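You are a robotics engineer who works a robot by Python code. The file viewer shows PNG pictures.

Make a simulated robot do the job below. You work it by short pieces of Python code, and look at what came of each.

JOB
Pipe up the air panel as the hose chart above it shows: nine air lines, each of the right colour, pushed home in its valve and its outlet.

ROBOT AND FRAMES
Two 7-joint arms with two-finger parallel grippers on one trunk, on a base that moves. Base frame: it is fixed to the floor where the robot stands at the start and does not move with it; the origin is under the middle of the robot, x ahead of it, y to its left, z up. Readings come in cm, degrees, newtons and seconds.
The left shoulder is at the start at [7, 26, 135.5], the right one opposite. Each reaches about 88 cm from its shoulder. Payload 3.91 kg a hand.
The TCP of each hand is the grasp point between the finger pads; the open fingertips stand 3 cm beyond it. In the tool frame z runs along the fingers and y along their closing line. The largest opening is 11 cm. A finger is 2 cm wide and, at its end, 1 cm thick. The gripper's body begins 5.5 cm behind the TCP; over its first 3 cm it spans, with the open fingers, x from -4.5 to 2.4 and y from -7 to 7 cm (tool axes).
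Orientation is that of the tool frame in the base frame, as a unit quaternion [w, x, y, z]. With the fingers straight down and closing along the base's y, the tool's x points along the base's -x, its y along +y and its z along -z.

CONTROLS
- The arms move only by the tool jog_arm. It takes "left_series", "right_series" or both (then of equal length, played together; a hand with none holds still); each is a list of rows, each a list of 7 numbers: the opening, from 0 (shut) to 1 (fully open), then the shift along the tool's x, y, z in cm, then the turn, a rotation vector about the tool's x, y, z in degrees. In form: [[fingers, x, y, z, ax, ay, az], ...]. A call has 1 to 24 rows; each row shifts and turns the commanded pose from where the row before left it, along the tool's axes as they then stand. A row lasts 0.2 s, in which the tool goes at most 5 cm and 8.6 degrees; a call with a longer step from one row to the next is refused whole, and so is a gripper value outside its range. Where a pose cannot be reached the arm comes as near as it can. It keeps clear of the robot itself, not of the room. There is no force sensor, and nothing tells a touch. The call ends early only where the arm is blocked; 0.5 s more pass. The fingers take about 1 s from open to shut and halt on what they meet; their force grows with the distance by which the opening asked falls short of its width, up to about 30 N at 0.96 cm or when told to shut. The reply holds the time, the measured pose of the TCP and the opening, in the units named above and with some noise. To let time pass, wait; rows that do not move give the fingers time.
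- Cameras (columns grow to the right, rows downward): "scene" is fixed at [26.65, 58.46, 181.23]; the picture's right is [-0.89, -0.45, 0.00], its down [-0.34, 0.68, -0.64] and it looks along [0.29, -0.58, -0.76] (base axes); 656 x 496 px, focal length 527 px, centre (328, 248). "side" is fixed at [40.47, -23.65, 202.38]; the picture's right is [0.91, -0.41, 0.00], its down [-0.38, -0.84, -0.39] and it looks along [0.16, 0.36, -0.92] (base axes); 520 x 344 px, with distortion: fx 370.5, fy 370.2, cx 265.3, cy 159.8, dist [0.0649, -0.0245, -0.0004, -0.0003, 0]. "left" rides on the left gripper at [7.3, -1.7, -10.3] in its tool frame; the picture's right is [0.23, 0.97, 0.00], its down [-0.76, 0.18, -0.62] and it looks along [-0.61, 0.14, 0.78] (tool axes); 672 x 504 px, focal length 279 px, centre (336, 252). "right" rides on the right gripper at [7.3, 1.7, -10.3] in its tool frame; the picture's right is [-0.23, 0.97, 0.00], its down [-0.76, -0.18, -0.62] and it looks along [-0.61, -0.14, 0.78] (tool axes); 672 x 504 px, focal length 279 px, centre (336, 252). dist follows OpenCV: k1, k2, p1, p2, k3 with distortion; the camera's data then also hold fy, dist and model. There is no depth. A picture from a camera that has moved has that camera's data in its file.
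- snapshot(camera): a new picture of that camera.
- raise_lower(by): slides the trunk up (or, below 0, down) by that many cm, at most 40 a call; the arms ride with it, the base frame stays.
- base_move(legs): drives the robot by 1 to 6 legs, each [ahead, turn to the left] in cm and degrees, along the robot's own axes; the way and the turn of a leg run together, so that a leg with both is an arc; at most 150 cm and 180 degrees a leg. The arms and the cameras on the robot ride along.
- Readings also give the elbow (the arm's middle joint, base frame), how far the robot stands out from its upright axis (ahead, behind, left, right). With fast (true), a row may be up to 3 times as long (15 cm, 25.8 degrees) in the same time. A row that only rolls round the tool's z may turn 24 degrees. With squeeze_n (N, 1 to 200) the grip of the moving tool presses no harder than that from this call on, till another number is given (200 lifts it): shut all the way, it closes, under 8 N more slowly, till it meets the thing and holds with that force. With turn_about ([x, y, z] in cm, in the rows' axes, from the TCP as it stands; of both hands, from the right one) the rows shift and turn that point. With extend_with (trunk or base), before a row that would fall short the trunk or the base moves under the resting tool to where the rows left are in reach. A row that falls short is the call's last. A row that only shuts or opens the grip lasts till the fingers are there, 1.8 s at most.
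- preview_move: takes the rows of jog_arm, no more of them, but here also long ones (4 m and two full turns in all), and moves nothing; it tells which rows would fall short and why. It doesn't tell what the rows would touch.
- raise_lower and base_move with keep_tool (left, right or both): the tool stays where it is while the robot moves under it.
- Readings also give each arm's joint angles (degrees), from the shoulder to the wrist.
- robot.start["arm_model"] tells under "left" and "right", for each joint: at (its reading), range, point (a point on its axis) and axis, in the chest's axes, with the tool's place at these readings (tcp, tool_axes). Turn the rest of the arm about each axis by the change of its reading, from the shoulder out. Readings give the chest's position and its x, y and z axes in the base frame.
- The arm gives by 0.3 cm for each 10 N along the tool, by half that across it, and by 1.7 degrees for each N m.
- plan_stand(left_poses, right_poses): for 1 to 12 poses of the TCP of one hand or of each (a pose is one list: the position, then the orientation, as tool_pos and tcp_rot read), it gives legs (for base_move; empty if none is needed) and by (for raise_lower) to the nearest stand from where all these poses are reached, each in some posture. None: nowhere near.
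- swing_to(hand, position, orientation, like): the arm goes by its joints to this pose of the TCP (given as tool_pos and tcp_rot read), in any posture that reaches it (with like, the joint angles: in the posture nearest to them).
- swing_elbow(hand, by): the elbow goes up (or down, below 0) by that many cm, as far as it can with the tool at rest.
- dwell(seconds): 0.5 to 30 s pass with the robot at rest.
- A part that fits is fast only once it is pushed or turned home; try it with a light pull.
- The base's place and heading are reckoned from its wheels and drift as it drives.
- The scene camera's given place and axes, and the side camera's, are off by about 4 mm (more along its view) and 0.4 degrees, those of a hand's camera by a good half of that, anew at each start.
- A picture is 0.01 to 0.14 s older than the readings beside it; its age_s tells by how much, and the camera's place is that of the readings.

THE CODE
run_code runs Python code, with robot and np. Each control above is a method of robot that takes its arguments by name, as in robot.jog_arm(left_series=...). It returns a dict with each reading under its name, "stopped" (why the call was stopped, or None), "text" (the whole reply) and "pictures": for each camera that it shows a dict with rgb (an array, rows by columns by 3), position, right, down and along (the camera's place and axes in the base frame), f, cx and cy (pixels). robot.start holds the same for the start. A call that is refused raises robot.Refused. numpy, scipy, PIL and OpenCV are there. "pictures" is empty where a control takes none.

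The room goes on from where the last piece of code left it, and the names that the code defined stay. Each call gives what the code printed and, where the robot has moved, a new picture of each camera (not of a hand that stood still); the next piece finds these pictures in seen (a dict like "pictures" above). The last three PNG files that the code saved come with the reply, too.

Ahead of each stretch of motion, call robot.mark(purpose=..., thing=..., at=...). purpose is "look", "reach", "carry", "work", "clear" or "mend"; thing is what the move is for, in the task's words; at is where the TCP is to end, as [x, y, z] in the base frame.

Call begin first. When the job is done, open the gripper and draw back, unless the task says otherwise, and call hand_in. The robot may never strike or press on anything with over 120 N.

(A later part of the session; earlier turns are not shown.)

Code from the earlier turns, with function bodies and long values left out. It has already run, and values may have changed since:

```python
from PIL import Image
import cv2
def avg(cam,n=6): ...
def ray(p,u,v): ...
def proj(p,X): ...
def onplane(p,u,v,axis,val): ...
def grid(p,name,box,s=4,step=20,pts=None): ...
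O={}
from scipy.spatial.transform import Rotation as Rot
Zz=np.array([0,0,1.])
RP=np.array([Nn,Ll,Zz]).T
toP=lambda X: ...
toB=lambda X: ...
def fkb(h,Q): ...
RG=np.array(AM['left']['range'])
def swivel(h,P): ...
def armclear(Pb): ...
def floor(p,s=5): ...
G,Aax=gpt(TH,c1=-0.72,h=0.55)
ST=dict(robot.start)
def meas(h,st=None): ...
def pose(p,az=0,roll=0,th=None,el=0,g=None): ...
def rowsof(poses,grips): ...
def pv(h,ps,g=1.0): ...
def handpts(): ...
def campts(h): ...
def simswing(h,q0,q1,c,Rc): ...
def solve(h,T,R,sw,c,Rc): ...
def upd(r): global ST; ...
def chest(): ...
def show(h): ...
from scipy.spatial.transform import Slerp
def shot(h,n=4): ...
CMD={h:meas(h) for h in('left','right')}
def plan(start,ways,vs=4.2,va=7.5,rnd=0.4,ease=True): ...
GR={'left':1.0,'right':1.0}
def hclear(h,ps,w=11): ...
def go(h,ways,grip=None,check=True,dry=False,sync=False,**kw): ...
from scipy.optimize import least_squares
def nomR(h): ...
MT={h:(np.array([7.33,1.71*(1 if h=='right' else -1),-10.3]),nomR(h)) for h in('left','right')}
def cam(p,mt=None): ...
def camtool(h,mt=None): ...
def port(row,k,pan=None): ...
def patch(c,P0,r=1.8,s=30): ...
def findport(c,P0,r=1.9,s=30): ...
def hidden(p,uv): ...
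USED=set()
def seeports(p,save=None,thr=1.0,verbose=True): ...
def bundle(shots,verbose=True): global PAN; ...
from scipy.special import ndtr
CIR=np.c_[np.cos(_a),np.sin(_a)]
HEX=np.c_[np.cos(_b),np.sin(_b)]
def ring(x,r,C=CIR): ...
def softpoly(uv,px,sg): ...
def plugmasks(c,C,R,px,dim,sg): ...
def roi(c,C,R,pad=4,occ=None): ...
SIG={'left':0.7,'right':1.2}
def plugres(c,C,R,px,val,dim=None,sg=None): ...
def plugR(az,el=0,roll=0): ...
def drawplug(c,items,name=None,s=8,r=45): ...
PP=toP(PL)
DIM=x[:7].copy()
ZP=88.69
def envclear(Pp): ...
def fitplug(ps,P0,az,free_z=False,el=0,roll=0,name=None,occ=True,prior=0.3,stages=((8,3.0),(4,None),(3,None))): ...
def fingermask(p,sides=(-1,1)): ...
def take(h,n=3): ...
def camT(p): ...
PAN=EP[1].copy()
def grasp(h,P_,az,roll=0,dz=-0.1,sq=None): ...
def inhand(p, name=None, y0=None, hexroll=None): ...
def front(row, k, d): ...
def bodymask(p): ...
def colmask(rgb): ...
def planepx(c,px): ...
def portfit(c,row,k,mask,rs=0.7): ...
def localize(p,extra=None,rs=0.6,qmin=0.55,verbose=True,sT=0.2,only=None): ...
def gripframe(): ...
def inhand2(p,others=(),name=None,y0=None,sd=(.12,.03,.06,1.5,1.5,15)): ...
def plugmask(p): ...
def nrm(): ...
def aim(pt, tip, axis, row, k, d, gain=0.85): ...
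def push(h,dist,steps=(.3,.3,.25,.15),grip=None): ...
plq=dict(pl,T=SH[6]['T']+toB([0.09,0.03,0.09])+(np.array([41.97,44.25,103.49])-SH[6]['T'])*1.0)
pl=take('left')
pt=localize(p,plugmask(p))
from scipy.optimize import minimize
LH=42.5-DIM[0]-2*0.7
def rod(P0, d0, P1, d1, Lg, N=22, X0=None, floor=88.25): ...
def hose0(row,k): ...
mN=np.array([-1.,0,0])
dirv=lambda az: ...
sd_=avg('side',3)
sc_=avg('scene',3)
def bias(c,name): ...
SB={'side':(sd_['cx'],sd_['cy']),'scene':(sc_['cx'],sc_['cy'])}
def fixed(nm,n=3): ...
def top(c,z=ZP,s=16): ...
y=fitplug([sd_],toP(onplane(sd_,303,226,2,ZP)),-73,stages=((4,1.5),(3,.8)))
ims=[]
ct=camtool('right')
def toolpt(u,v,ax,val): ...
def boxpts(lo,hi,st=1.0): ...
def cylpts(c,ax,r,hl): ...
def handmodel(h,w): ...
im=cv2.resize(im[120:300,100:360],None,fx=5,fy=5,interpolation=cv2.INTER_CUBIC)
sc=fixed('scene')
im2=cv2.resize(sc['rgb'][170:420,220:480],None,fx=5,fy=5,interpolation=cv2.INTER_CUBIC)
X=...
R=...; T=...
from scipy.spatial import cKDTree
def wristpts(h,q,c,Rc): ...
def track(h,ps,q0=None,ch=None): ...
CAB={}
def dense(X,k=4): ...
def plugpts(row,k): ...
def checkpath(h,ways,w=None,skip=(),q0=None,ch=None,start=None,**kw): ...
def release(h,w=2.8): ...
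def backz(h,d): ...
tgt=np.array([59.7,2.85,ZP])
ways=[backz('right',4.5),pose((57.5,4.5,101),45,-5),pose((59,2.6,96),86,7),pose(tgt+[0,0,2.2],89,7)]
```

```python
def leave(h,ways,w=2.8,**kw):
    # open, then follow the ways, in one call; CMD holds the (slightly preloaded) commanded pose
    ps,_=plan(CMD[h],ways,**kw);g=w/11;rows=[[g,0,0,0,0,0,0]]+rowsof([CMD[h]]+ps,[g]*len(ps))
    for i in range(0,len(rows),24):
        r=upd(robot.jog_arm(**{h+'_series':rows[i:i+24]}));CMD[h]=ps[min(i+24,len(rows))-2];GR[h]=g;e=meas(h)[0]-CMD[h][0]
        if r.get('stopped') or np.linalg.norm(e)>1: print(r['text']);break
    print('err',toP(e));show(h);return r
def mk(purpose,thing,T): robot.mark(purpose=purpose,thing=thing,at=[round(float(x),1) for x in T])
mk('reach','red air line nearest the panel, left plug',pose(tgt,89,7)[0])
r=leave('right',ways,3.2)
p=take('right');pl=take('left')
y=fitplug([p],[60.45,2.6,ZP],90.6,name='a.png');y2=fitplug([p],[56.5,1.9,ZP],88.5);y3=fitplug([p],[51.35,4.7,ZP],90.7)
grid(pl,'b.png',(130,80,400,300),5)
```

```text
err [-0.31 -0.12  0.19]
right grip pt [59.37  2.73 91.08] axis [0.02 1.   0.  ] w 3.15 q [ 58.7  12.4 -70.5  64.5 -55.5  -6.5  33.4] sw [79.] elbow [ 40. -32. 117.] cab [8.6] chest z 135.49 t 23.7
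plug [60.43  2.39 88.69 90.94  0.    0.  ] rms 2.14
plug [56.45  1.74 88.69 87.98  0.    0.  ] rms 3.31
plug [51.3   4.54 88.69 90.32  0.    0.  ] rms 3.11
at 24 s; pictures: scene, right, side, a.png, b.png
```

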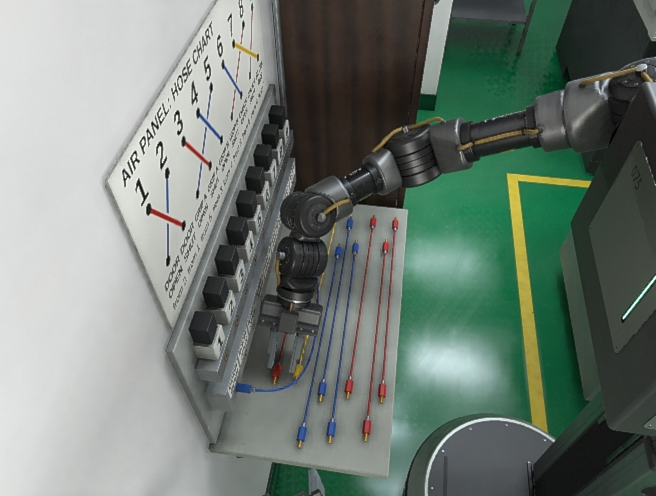

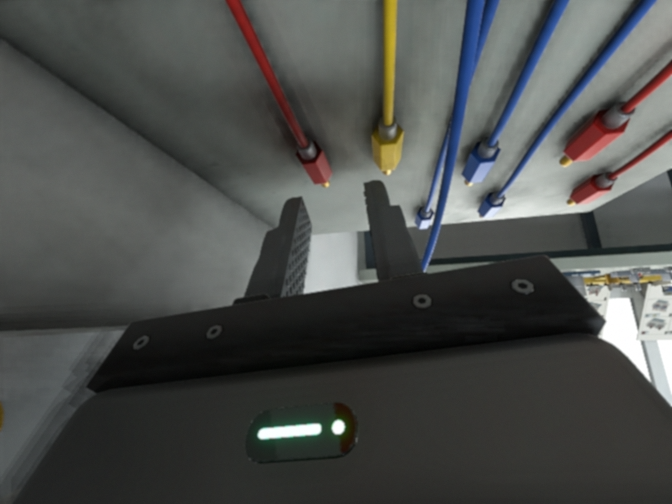

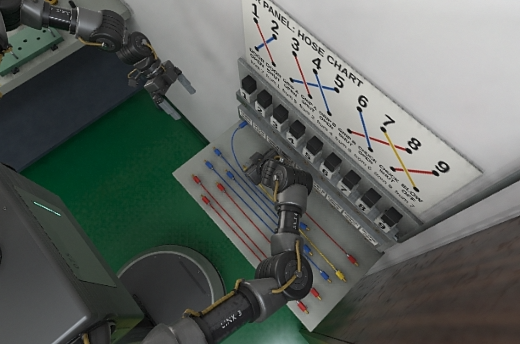

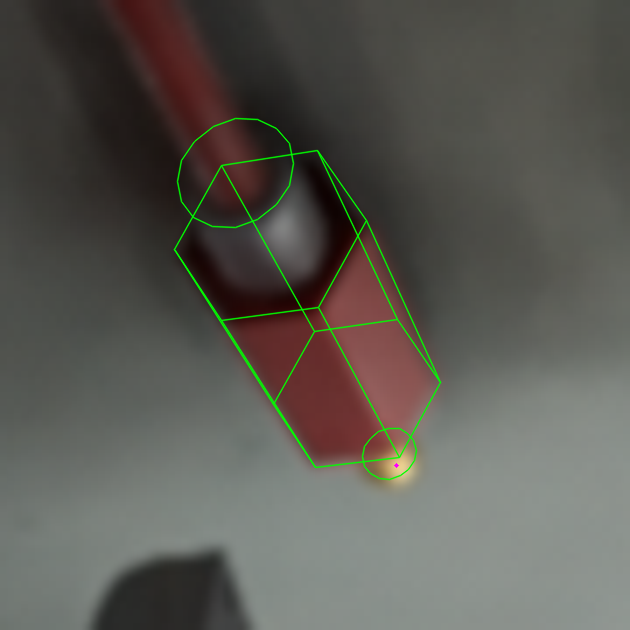

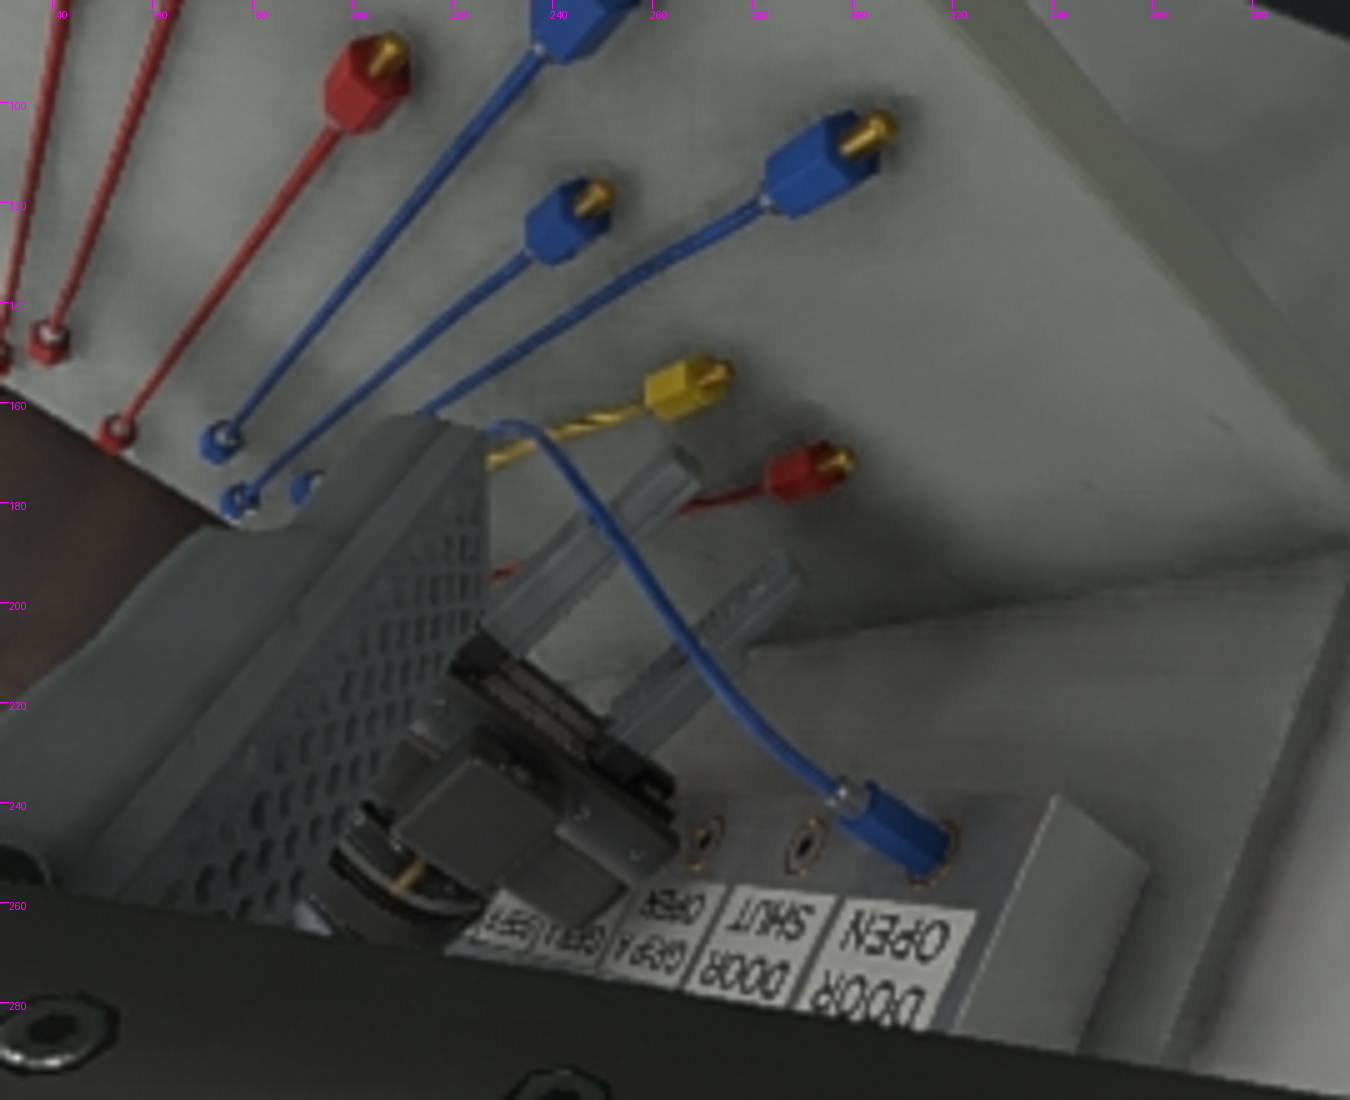

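```python
def seq(h,items,sync=True):
    # items: (pose or None, opening in cm, rows)
    if sync: CMD[h]=meas(h)
    cur=CMD[h];rows=[]
    for ps_,w,n in items:
        if ps_ is None: rows+=[[w/11,0,0,0,0,0,0]]*n;continue
        sl=Slerp([0,1],Rot.from_matrix([cur[1],ps_[1]]));ga=cur[0]+cur[1]@G;gb=ps_[0]+ps_[1]@G;L=[cur]
        for s in np.linspace(0,1,n+1)[1:]: Rr=sl(s).as_matrix();L.append((ga+(gb-ga)*s-Rr@G,Rr))
        rows+=rowsof(L,[w/11]*n);cur=ps_
    r=upd(robot.jog_arm(**{h+'_series':rows}));CMD[h]=cur;GR[h]=items[-1][1]/11
    print('err',toP(meas(h)[0]-cur[0]),'deg',toP(np.degrees(Rot.from_matrix(meas(h)[1]@cur[1].T).as_rotvec())));show(h);return r
a_=pose((59.8,2.6,ZP+0.2),90.5,7);b_=pose((59.05,2.6,ZP-0.02),90,4)
checkpath('right',[a_,b_],w=3.15,vs=.8,va=2)
r=seq('right',[(a_,3.2,2),(None,3.2,1),(b_,2.2,2),(None,2.2,1),(None,0,1)])
p=take('right');yh,tip,axis=inhand2(p,name='a.png',sd=(.2,.03,.1,4,4,15));pl=take('left');grid(pl,'b.png',(230,130,330,220),9)
```

```text
env-fing     [ 1.8  1.2  0.6 -0.  -0.1 -0.1]
   L1-fing      [1.7 1.7 1.8 1.7 1.4 1.3]
   env-hous     [0.9 0.8 0.7 0.7 0.9 1. ]
   env-wrist    [1.6 1.5 1.3 1.1 1.1 1.1]
  rows 6 margin [29 29 30 30 29 29] j [5 5 5 5 5 5] q end [ 58.  10. -72.  58. -55.  -3.  31.] sw [81.]
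err [ 0.02 -0.08 -0.06] deg [-0.26 -0.03 -0.03]
right grip pt [59.07  2.51 88.6 ] axis [ 0.  1. -0.] w 1.36 q [ 58.3  10.3 -71.7  58.  -55.7  -3.   30.5] sw [81.] elbow [ 40. -30. 116.] cab [10.] chest z 135.49 t 25.9
  in hand [-0.12 -0.02 -0.08 -1.11  1.16  1.81] rms 2.35 tip(grip fr) [ 2.48 -0.07 -0.02] tip(panel) [59.15  4.99 88.57]
at 26 s; pictures: scene, right, side, a.png, b.png
```

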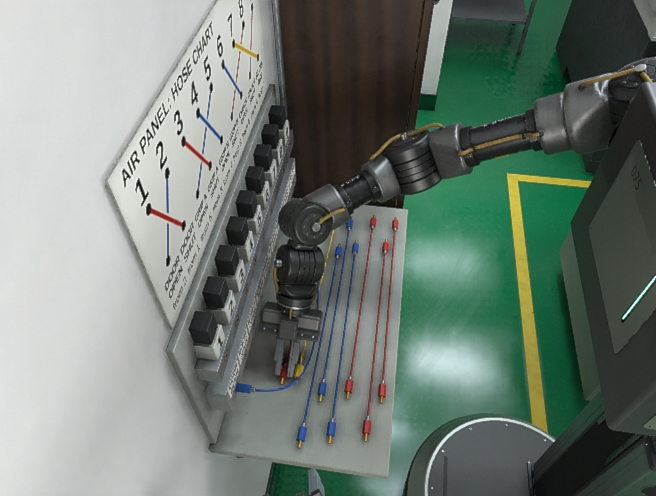

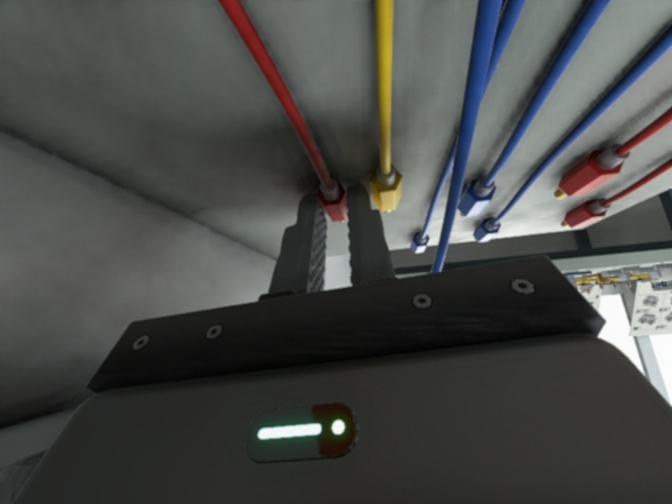

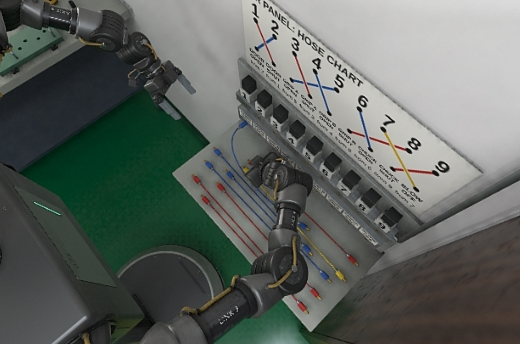

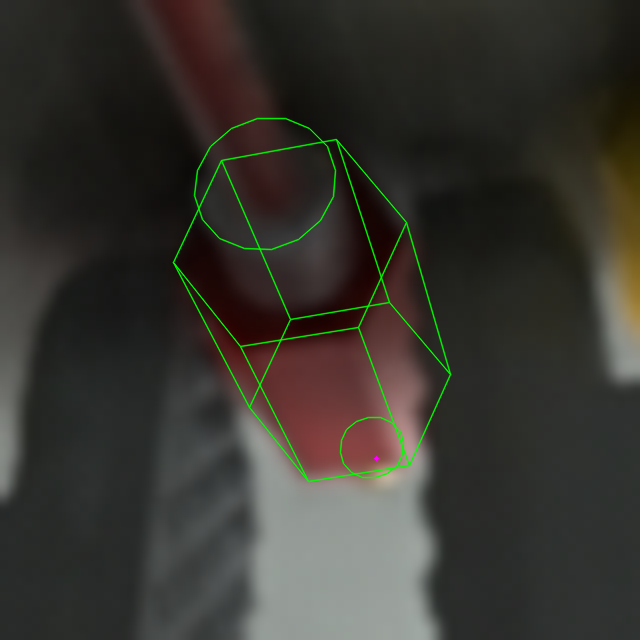

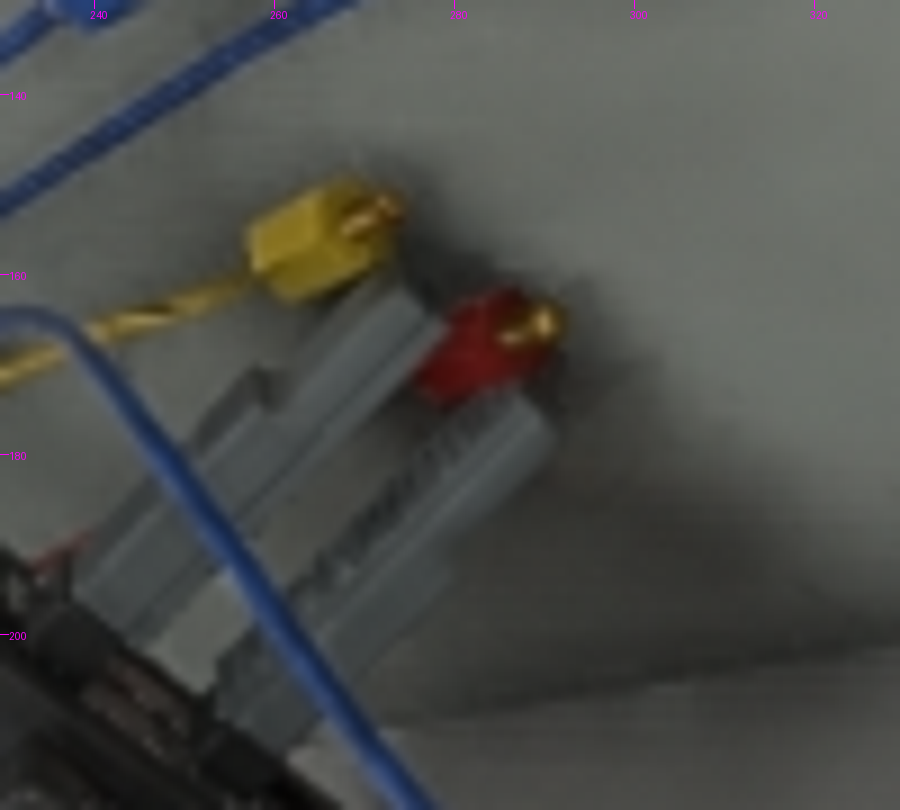

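```python
ways=[pose((58,2.2,93),85,5),pose((54,3,99),40,-8),pose(front('O',2,1.0),PAN[3],-20)]
checkpath('right',ways,va=7)
mk('carry','red air line to outlet DOOR SHUT',pose(front('O',2,-1.4),PAN[3],-20)[0])
r=go('right',ways,sync=True,va=7)
p=take('right');pl=take('left');pt=localize(p,plugmask(p))
yh2,tip,axis=inhand2(pt,y0=[0,0,0,-1,0,0],name='a.png');print(port('O',2));grid(pl,'b.png',(230,190,340,280),9)
```

```text
L1-fing      [1.8 1.4 1.1 1.4 2.  2.8 3.5 3.8 3.9 3.7 3.4 3.3 3.5 3.8 3.9]
  rows 15 margin [27 26 26 26 25 23 21 20 19 18 20 22 24 28 28] j [5 5 5 5 5 5 5 5 5 5 5 5 5 5 2] q end [ 48.   5. -56.  89. -55. -67. 124.] sw [53.]
err [ 0.12  0.09 -0.27] deg [ 0.29 -0.04  0.03]
right grip pt [61.21  5.2  98.76] axis [1.   0.01 0.  ] w 1.36 q [ 48.5   5.6 -56.8  89.2 -53.5 -66.1 123.3] sw [53.] elbow [ 37. -27. 112.] cab [13.] chest z 135.54 t 29.4
  O3 [ 0.05 -0.13] q0.98 v0.60;  O6 [ 0.35 -0.11] q0.93 v1.00;
  right dT [-0.24  0.03  0.21] sd [0.08 0.02 0.04] dR [ 0.01 -0.   -0.09] px 0.05
  in hand [ 0.01  0.   -0.09  1.09  2.34  5.65] rms 3.00 tip(grip fr) [2.61 0.05 0.02] tip(panel) [63.59  5.3  99.01]
[64.69  5.13 99.03]
at 29 s; pictures: scene, right, side, a.png, b.png
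```

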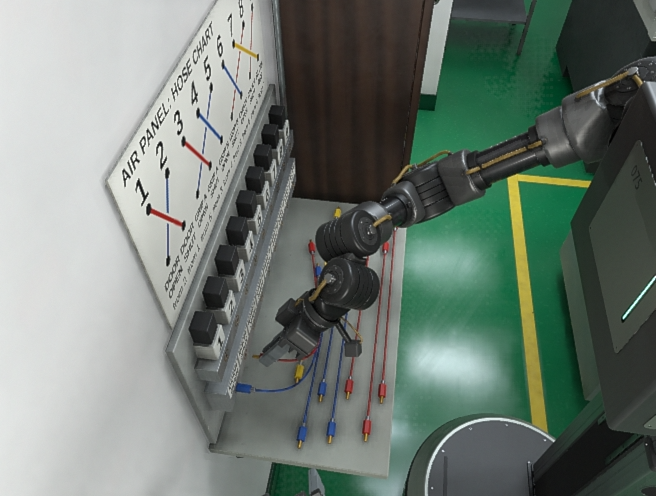

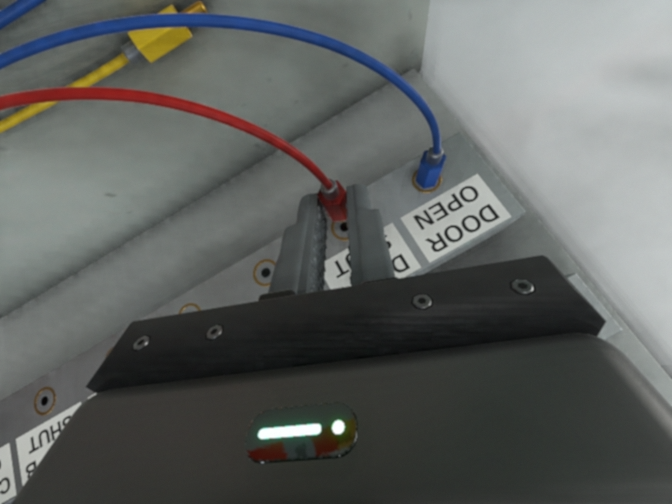

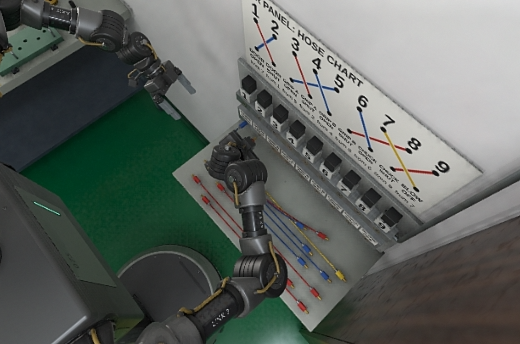

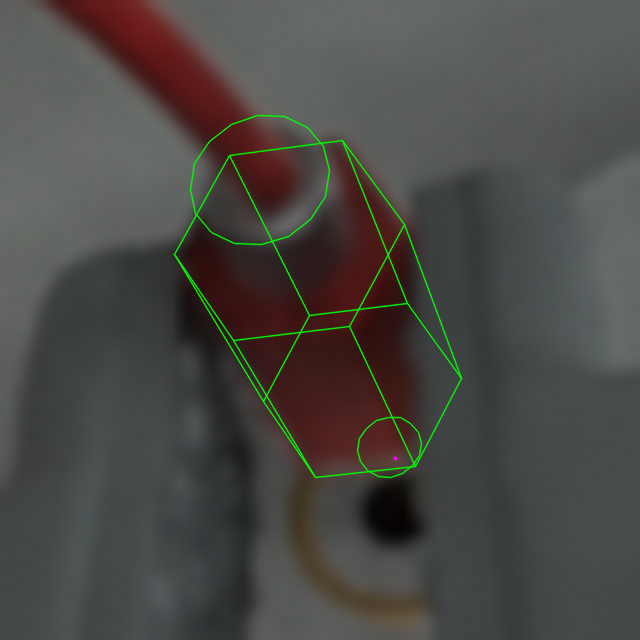

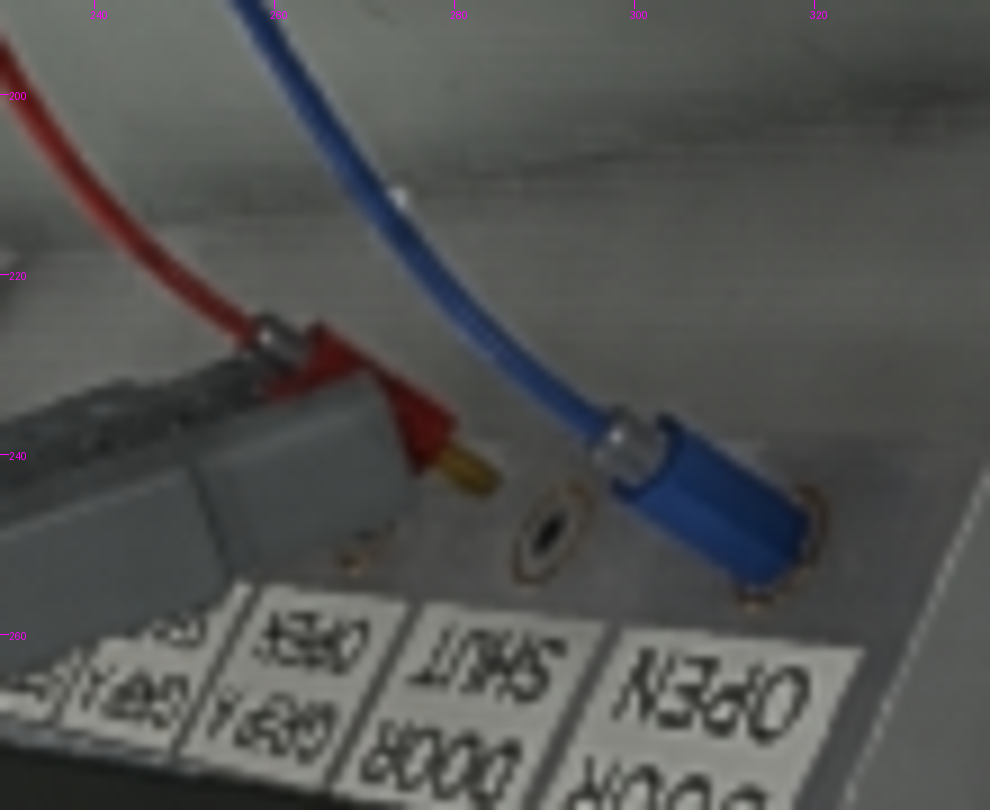

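```python
def portfit(c,row,k,mask,rs=0.7,minfrac=0.3):
    P0=port(row,k);y=np.radians(PAN[3]);ax=np.array([-np.sin(y),np.cos(y),0]);ctr=np.array([(5-k)*PAN[4],P0[2]]);sg=SIG.get(c.get('h'),.8);d=np.zeros(2)
    for stage,rad in enumerate((1.05+rs,1.15)):
        uv=proj(c,toB(P0+np.outer(CIR[:,0]*rad+d[0],ax)+np.outer(CIR[:,1]*min(rad,1.35)+d[1],Zz)));m=np.zeros(mask.shape,np.uint8);cv2.fillConvexPoly(m,cv2.convexHull(uv.round().astype(np.int32)),1)
        tot=m.sum();v,u=np.nonzero(m&(mask==0))
        if len(u)<max(40,minfrac*tot): return None
        px=np.c_[u,v].astype(float);X=planepx(c,px)-ctr;Ju=planepx(c,px+[1,0])-ctr-X;Jv=planepx(c,px+[0,1])-ctr-X
        val=c['rgb'][v,u].astype(float)@np.array([[.33,.33,.33],[1.2,0,-1.2]]).T
        def f(d,full=False):
            Y=X-d;r=np.hypot(*Y.T)+1e-6;g=np.hypot((Y*Ju).sum(1),(Y*Jv).sum(1))/r*sg+1e-6
            M=np.c_[ndtr((.9-r)/g)-ndtr((.76-r)/g),ndtr((.3-r)/g),np.ones(len(r)),Y];co=np.linalg.solve(M.T@M+1e-2*np.eye(5),M.T@val);e=(val-M@co).ravel()
            return (e,co) if full else e
        if stage==0:
            gs=np.arange(-rs,rs+.01,.1);best=None
            for a in gs:
                for b in gs:
                    e,co=f(np.array([a,b]),True);sc=np.log1p((e/6)**2).sum()+(1e6 if co[0,1]<0 or co[1,0]>0 else 0)
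                    if best is None or sc<best[0]: best=(sc,np.array([a,b]))
            d=best[1]
        else: s=least_squares(f,d,loss='soft_l1',f_scale=4);d=s.x
    e,co=f(d,True);q=1-np.mean(e**2)/np.mean((val-val.mean(0))**2)
    return proj(c,toB(P0+d[0]*ax+d[1]*Zz)),d,q,len(u)/tot
def solveloc(p,obs,sT=0.2,verbose=True):
    mk_=lambda d:dict(p,T=p['T']+d[:3],R=Rot.from_rotvec(np.radians(d[3:])).as_matrix()@p['R'],ports=obs)
    f=lambda d:np.r_[((proj(cam(mk_(d)),toB([port(a,k) for a,k,_ in obs]))-np.array([u for _,_,u in obs]))/.25).ravel(),d[:3]/sT,d[3:]/.15]
    s=least_squares(f,np.zeros(6),loss='soft_l1',f_scale=2);sd=np.sqrt(np.diag(RP.T@np.linalg.inv(s.jac.T@s.jac)[:3,:3]@RP))
    if verbose: print(' ',p['h'],[a+str(k) for a,k,_ in obs],'dT',toP(s.x[:3]),'sd',sd,'dR',s.x[3:],'px',np.abs(s.fun[:-6]*.25).max().round(2))
    return mk_(s.x)
def plugW(p,y):
    B=gripframe();return p['T']+p['R']@(G+B@y[:3]),p['R']@B@Rot.from_euler('ZYX',[y[3],-y[4],y[5]],degrees=True).as_matrix()
def hullmask(c,Xs,dil=0):
    m=np.zeros(c['rgb'].shape[:2],np.uint8)
    for X in Xs:
        if ((X-c['position'])@c['along']).min()>0.5: cv2.fillConvexPoly(m,cv2.convexHull(proj(c,X).round().clip(-3000,3000).astype(np.int32)),1)
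    return cv2.dilate(m,np.ones((2*dil+1,2*dil+1),np.uint8)) if dil else m
def plughull(C,R): return [C+np.r_[ring(1.2,.75,HEX),ring(-1.2,.75,HEX)]@R.T,C+np.r_[ring(1.2,.27),ring(2.6,.27)]@R.T]
def otherhand(p):
    hm=handmodel(p['h'],p['w']);f=hm['fing'];return [p['T']+v@p['R'].T for v in(f[f[:,1]>0],f[f[:,1]<0],hm['hous'],hm['flan'],hm['cam'])]
def drawports(c,im,o,s,items):
    y=np.radians(PAN[3]);ax=np.array([-np.sin(y),np.cos(y),0])
    for row,k in items:
        for rr in(.3,.83): cv2.polylines(im,[((proj(c,toB(port(row,k)+np.outer(CIR[:,0]*rr,ax)+np.outer(CIR[:,1]*rr,Zz)))-o+.5)*s).astype(np.int32)],True,(255,0,255),1,cv2.LINE_AA)
def align(h,row,k,y0,po=None,name='a.png',p=None,sd=(.12,.03,.06,1.5,1.5,15),rs=0.6):
    p=p or take(h);pt=localize(p,plugmask(p),verbose=False,rs=rs);obs=[o for o in p['ports'] if o[:2]!=(row,k)]
    y,tip,axis=inhand2(pt,y0=y0,sd=sd);c=cam(pt)
    mask=cv2.dilate(fingermask(dict(p,w=p['w']-0.1)),np.ones((3,3),np.uint8))|hullmask(c,plughull(*plugW(pt,y)),2)|cv2.dilate(colmask(p['rgb']),np.ones((3,3),np.uint8))
    o=portfit(c,row,k,mask,0.2 if obs else 0.5,0.12)
    if o: print('  target port',o[1],'q%.2f v%.2f'%o[2:])
    if o and o[2]>0.6: obs.append((row,k,o[0]))
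    pt=solveloc(p,obs);cs=[cam(pt)];pot=None
    if po is not None:
        c=cam(po);mask=bodymask(po)|hullmask(c,otherhand(pt),1)|hullmask(c,plughull(*plugW(pt,y)),1)|cv2.dilate(colmask(po['rgb']),np.ones((3,3),np.uint8))
        o=portfit(c,row,k,mask,0.6,0.25)
        if o: print('  observer port',o[1],'q%.2f v%.2f'%o[2:])
        if o and o[2]>0.5:
            pot=solveloc(po,[(row,k,o[0])]);y,tip,axis=inhand2(pt,[pot],y0=y0,sd=(.3,.03,.15,1.5,2.5,15));cs.append(cam(pot))
    C,R=plugW(pt,y);ims=[]
    for c in cs:
        im=drawplug(c,[(C,R)],s=8,r=40);drawports(c,im,(proj(c,C)-40).round(),8,[(row,k)]);ims.append(im)
    Image.fromarray(np.hstack(ims)).save(name)
    print('  tip - port',toP(pt['T']+pt['R']@tip)-port(row,k),'axis',toP(pt['R']@axis)*57.3)
    return pt,y,tip,axis
pt,yh,tip,axis=align('right','O',2,[0,0,0,0,0,0],po=pl,p=p)
```

```text
in hand [ 0.01  0.01 -0.09  1.2   2.4   5.78] rms 3.00 tip(grip fr) [2.62 0.06 0.02] tip(panel) [63.59  5.3  99.02]
  target port [ 0. -0.] q0.97 v0.25
  right ['O3', 'O6', 'O2'] dT [-0.23  0.03  0.21] sd [0.05 0.02 0.03] dR [ 0.01 -0.   -0.1 ] px 0.06
  observer port [-0.23 -0.05] q0.82 v0.97
  left ['O2'] dT [0.08 0.04 0.01] sd [0.11 0.18 0.08] dR [ 0.   -0.    0.02] px 0.02
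  in hand [-0.08  0.   -0.07  0.53  0.78  8.15] rms 3.08 tip(grip fr) [ 2.53  0.03 -0.03] tip(panel) [63.51  5.29 98.95]
  tip - port [-1.19  0.15 -0.08] axis [57.29  0.62  0.97]
at 29 s; pictures: a.png
```

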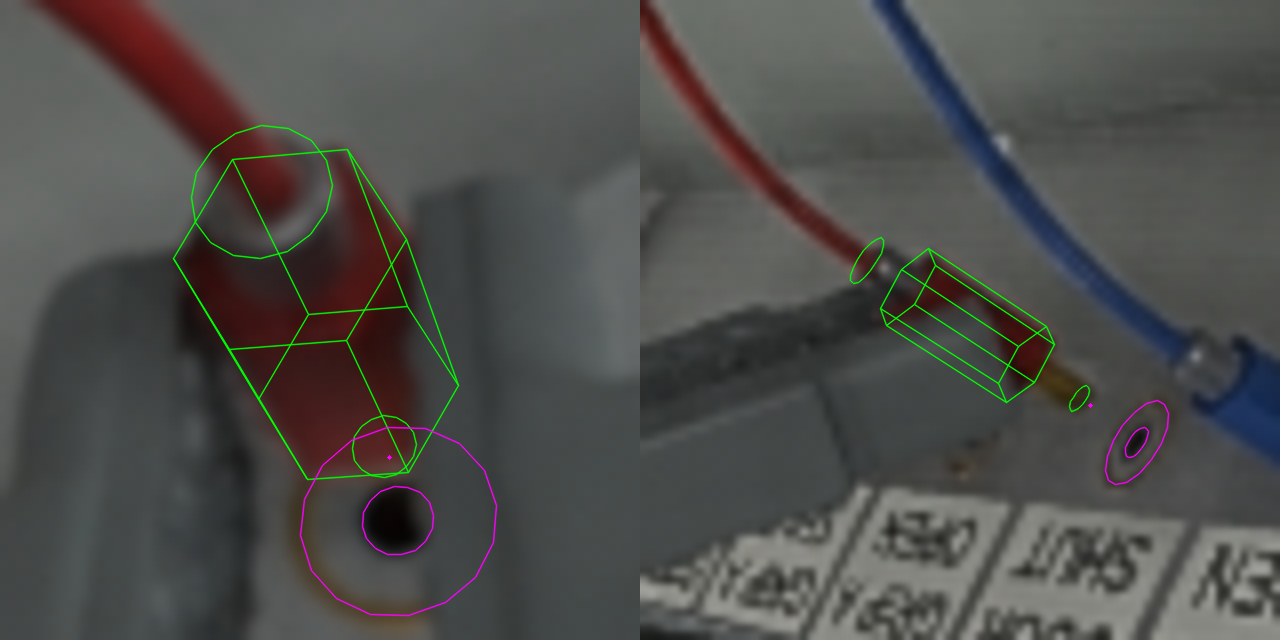

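```python
def insert(pt,tip,axis,row,k,over=0.35,pull=0.25,thing=None):
    h=pt['h'];a=aim(pt,tip,axis,row,k,0.35,gain=0.7);n=nrm();at=lambda d:(a[0]+(0.35+d)*n,a[1])
    if thing: mk('work',thing,at(1.3)[0])
    g0=toP(pt['T']+pt['R']@tip)
    seq(h,[(a,0,2),(at(0.1),0,1),(at(1.3+over),0,3),(None,0,1),(at(1.3-pull),0,2)])
    p=take(h);old=set(USED);USED.add((row,k));p2=localize(p,plugmask(p),verbose=False)
    d=toP(p2['T']+p2['R']@tip)-port(row,k);print('  ports',[a+str(k) for a,k,_ in p['ports']],'tip - port (as gripped)',d,'cmd depth %.2f'%(1.3-pull));return p2
p2=insert(pt,tip,axis,'O',2,thing='red air line into outlet DOOR SHUT');inhand2(p2,y0=yh)
pl=take('left');grid(pl,'b.png',(250,200,340,270),10)
sd_=fixed('side');sc_=fixed('scene');Image.fromarray(np.vstack([top(sd_),top(sc_)])).save('a.png')
```

```text
err [-0.14 -0.03  0.11] deg [-0.16  0.11  0.03]
right grip pt [63.3   5.03 98.98] axis [ 1.    0.01 -0.01] w 1.36 q [ 51.2   5.  -57.   84.2 -52.7 -62.5 121.9] sw [55.] elbow [ 38. -27. 113.] cab [13.2] chest z 135.44 t 31.5
  ports ['O3', 'O4', 'O5', 'O6'] tip - port (as gripped) [1.07 0.09 0.01] cmd depth 1.05
  in hand [ 0.02  0.   -0.12  1.01  2.17  5.98] rms 3.18 tip(grip fr) [ 2.62  0.05 -0.02] tip(panel) [65.86  5.24 99.06]
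at 31 s; pictures: scene, right, side, b.png, a.png
```

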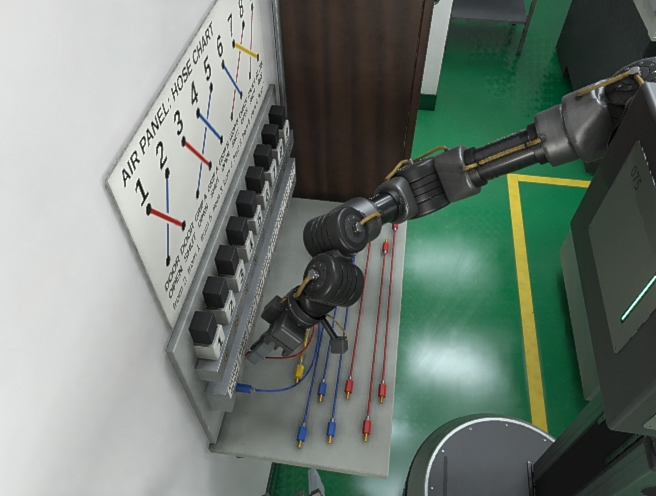

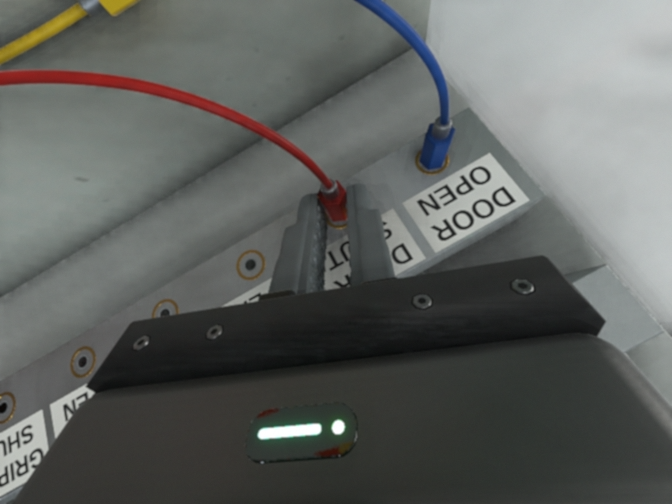

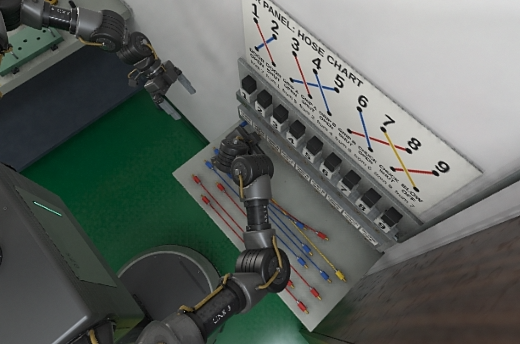

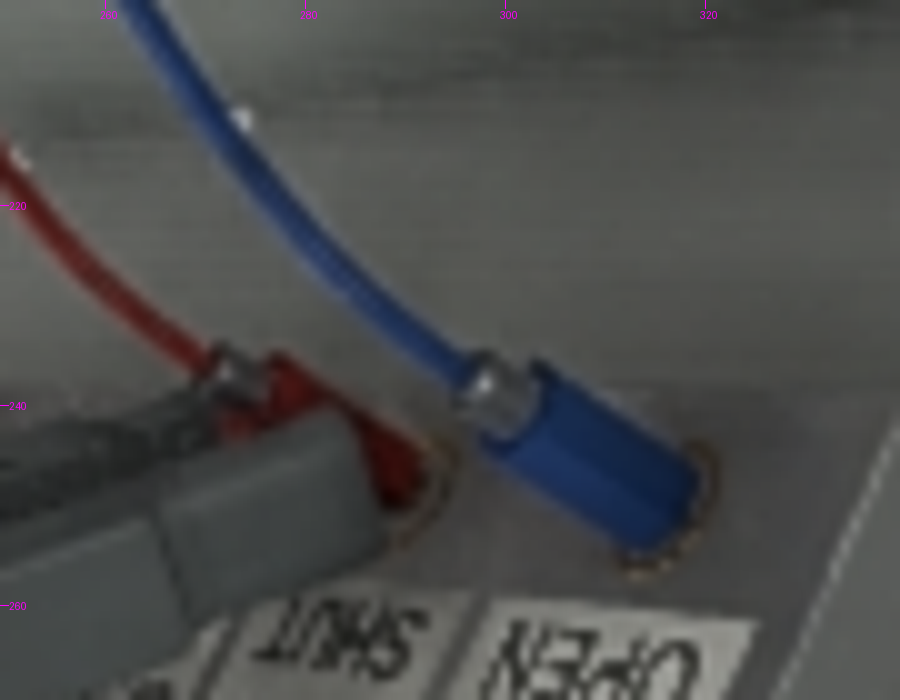

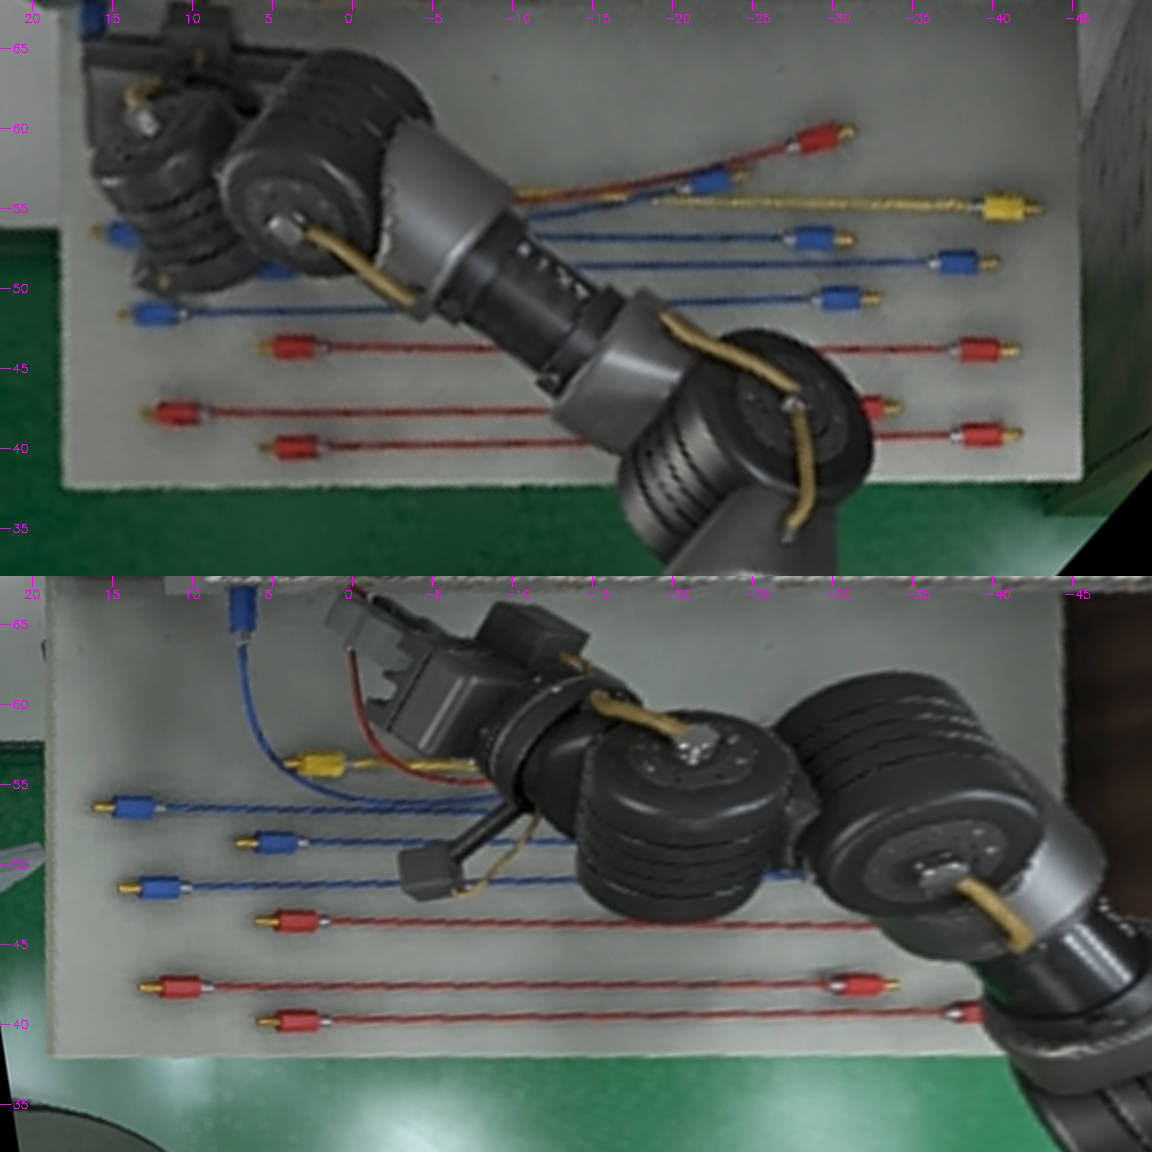

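```python
def depth(h,tip,row,k):
    p=take(h);p2=localize(p,plugmask(p),verbose=False);d=toP(p2['T']+p2['R']@tip)-port(row,k);print('  ports',[a+str(k) for a,k,_ in p['ports']],'tip - port (as gripped)',d);return p2
mk('mend','red air line into outlet DOOR SHUT',CMD['right'][0]+0.3*nrm())
r=push('right',0.7,steps=(.6,.4));p2=depth('right',tip,'O',2);inhand2(p2,y0=yh)
pl=take('left');grid(pl,'b.png',(250,200,340,270),10)
```

```text
err [-0.48 -0.11  0.06] deg [-0.24  0.32  0.39]
right grip pt [63.64  4.97 98.92] axis [ 1.    0.01 -0.02] w 1.36 q [ 51.6   4.8 -56.9  83.  -52.3 -61.7 121.2] sw [55.] elbow [ 38. -27. 113.] cab [13.4] chest z 135.34 t 32.3
  ports ['O3', 'O4', 'O5'] tip - port (as gripped) [1.35 0.11 0.03]
  in hand [ 0.06  0.01 -0.06  1.7   5.01 -3.51] rms 3.28 tip(grip fr) [2.65 0.09 0.17] tip(panel) [66.17  5.24 99.26]
at 32 s; pictures: scene, right, side, b.png
```

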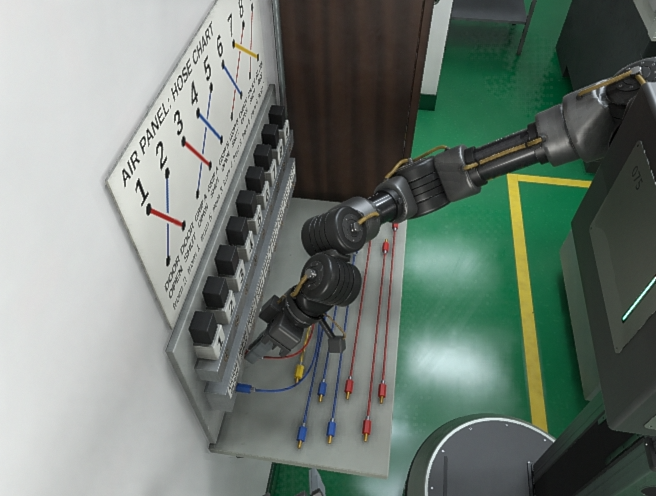

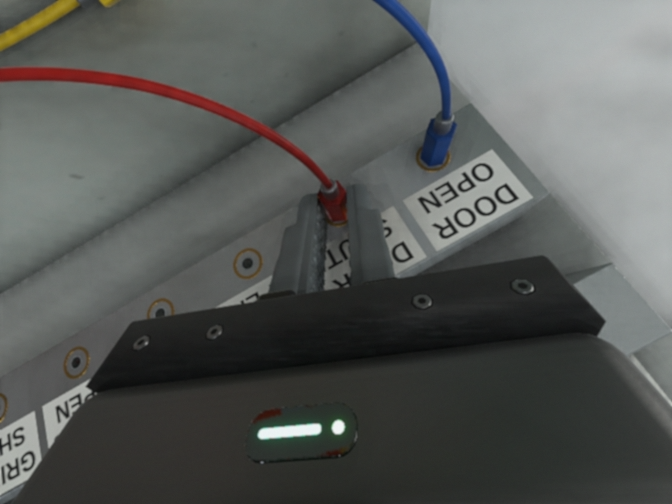

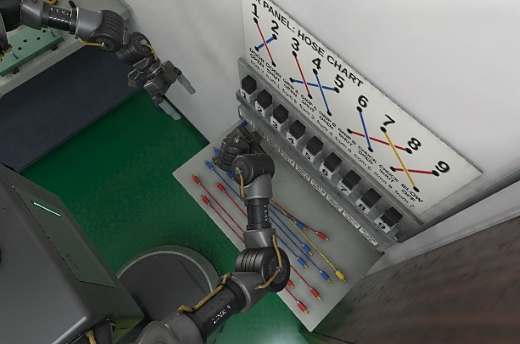

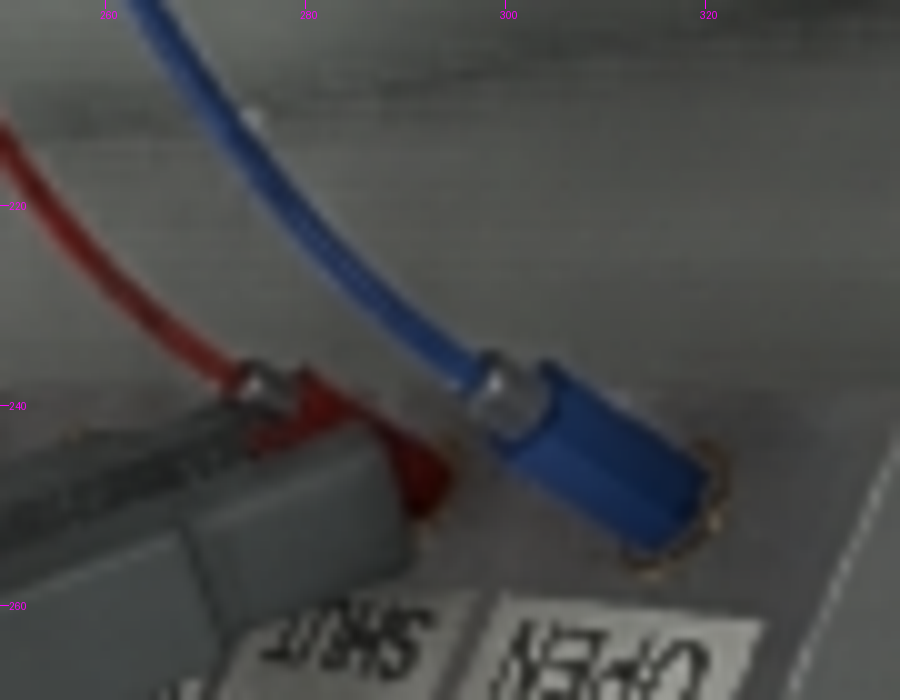

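```python
r=push('right',-0.75,steps=(.6,.4));p2=depth('right',tip,'O',2)
pl=take('left');grid(pl,'b.png',(250,200,340,270),10)
sd_=fixed('side')
L0R=fitplug([sd_],[59.3,-29.2,ZP],-76,stages=((4,1.5),(3,.8)));L1R=fitplug([sd_],[56.7,-22.6,ZP],-82,stages=((3,.8),))
```

```text
err [ 0.24 -0.08  0.03] deg [-0.03 -0.24 -0.21]
right grip pt [63.65  4.97 98.91] axis [ 1.    0.   -0.01] w 1.36 q [ 51.2   5.1 -57.3  84.2 -51.4 -62.6 121.3] sw [55.] elbow [ 37. -27. 113.] cab [13.3] chest z 135.42 t 33.0
  ports ['O3', 'O4', 'O5'] tip - port (as gripped) [1.42 0.08 0.02]
plug [ 59.31 -29.17  88.69 -75.86   0.     0.  ] rms 2.2
plug [ 56.78 -22.44  88.69 -79.14   0.     0.  ] rms 4.67
at 33 s; pictures: scene, side, b.png
```

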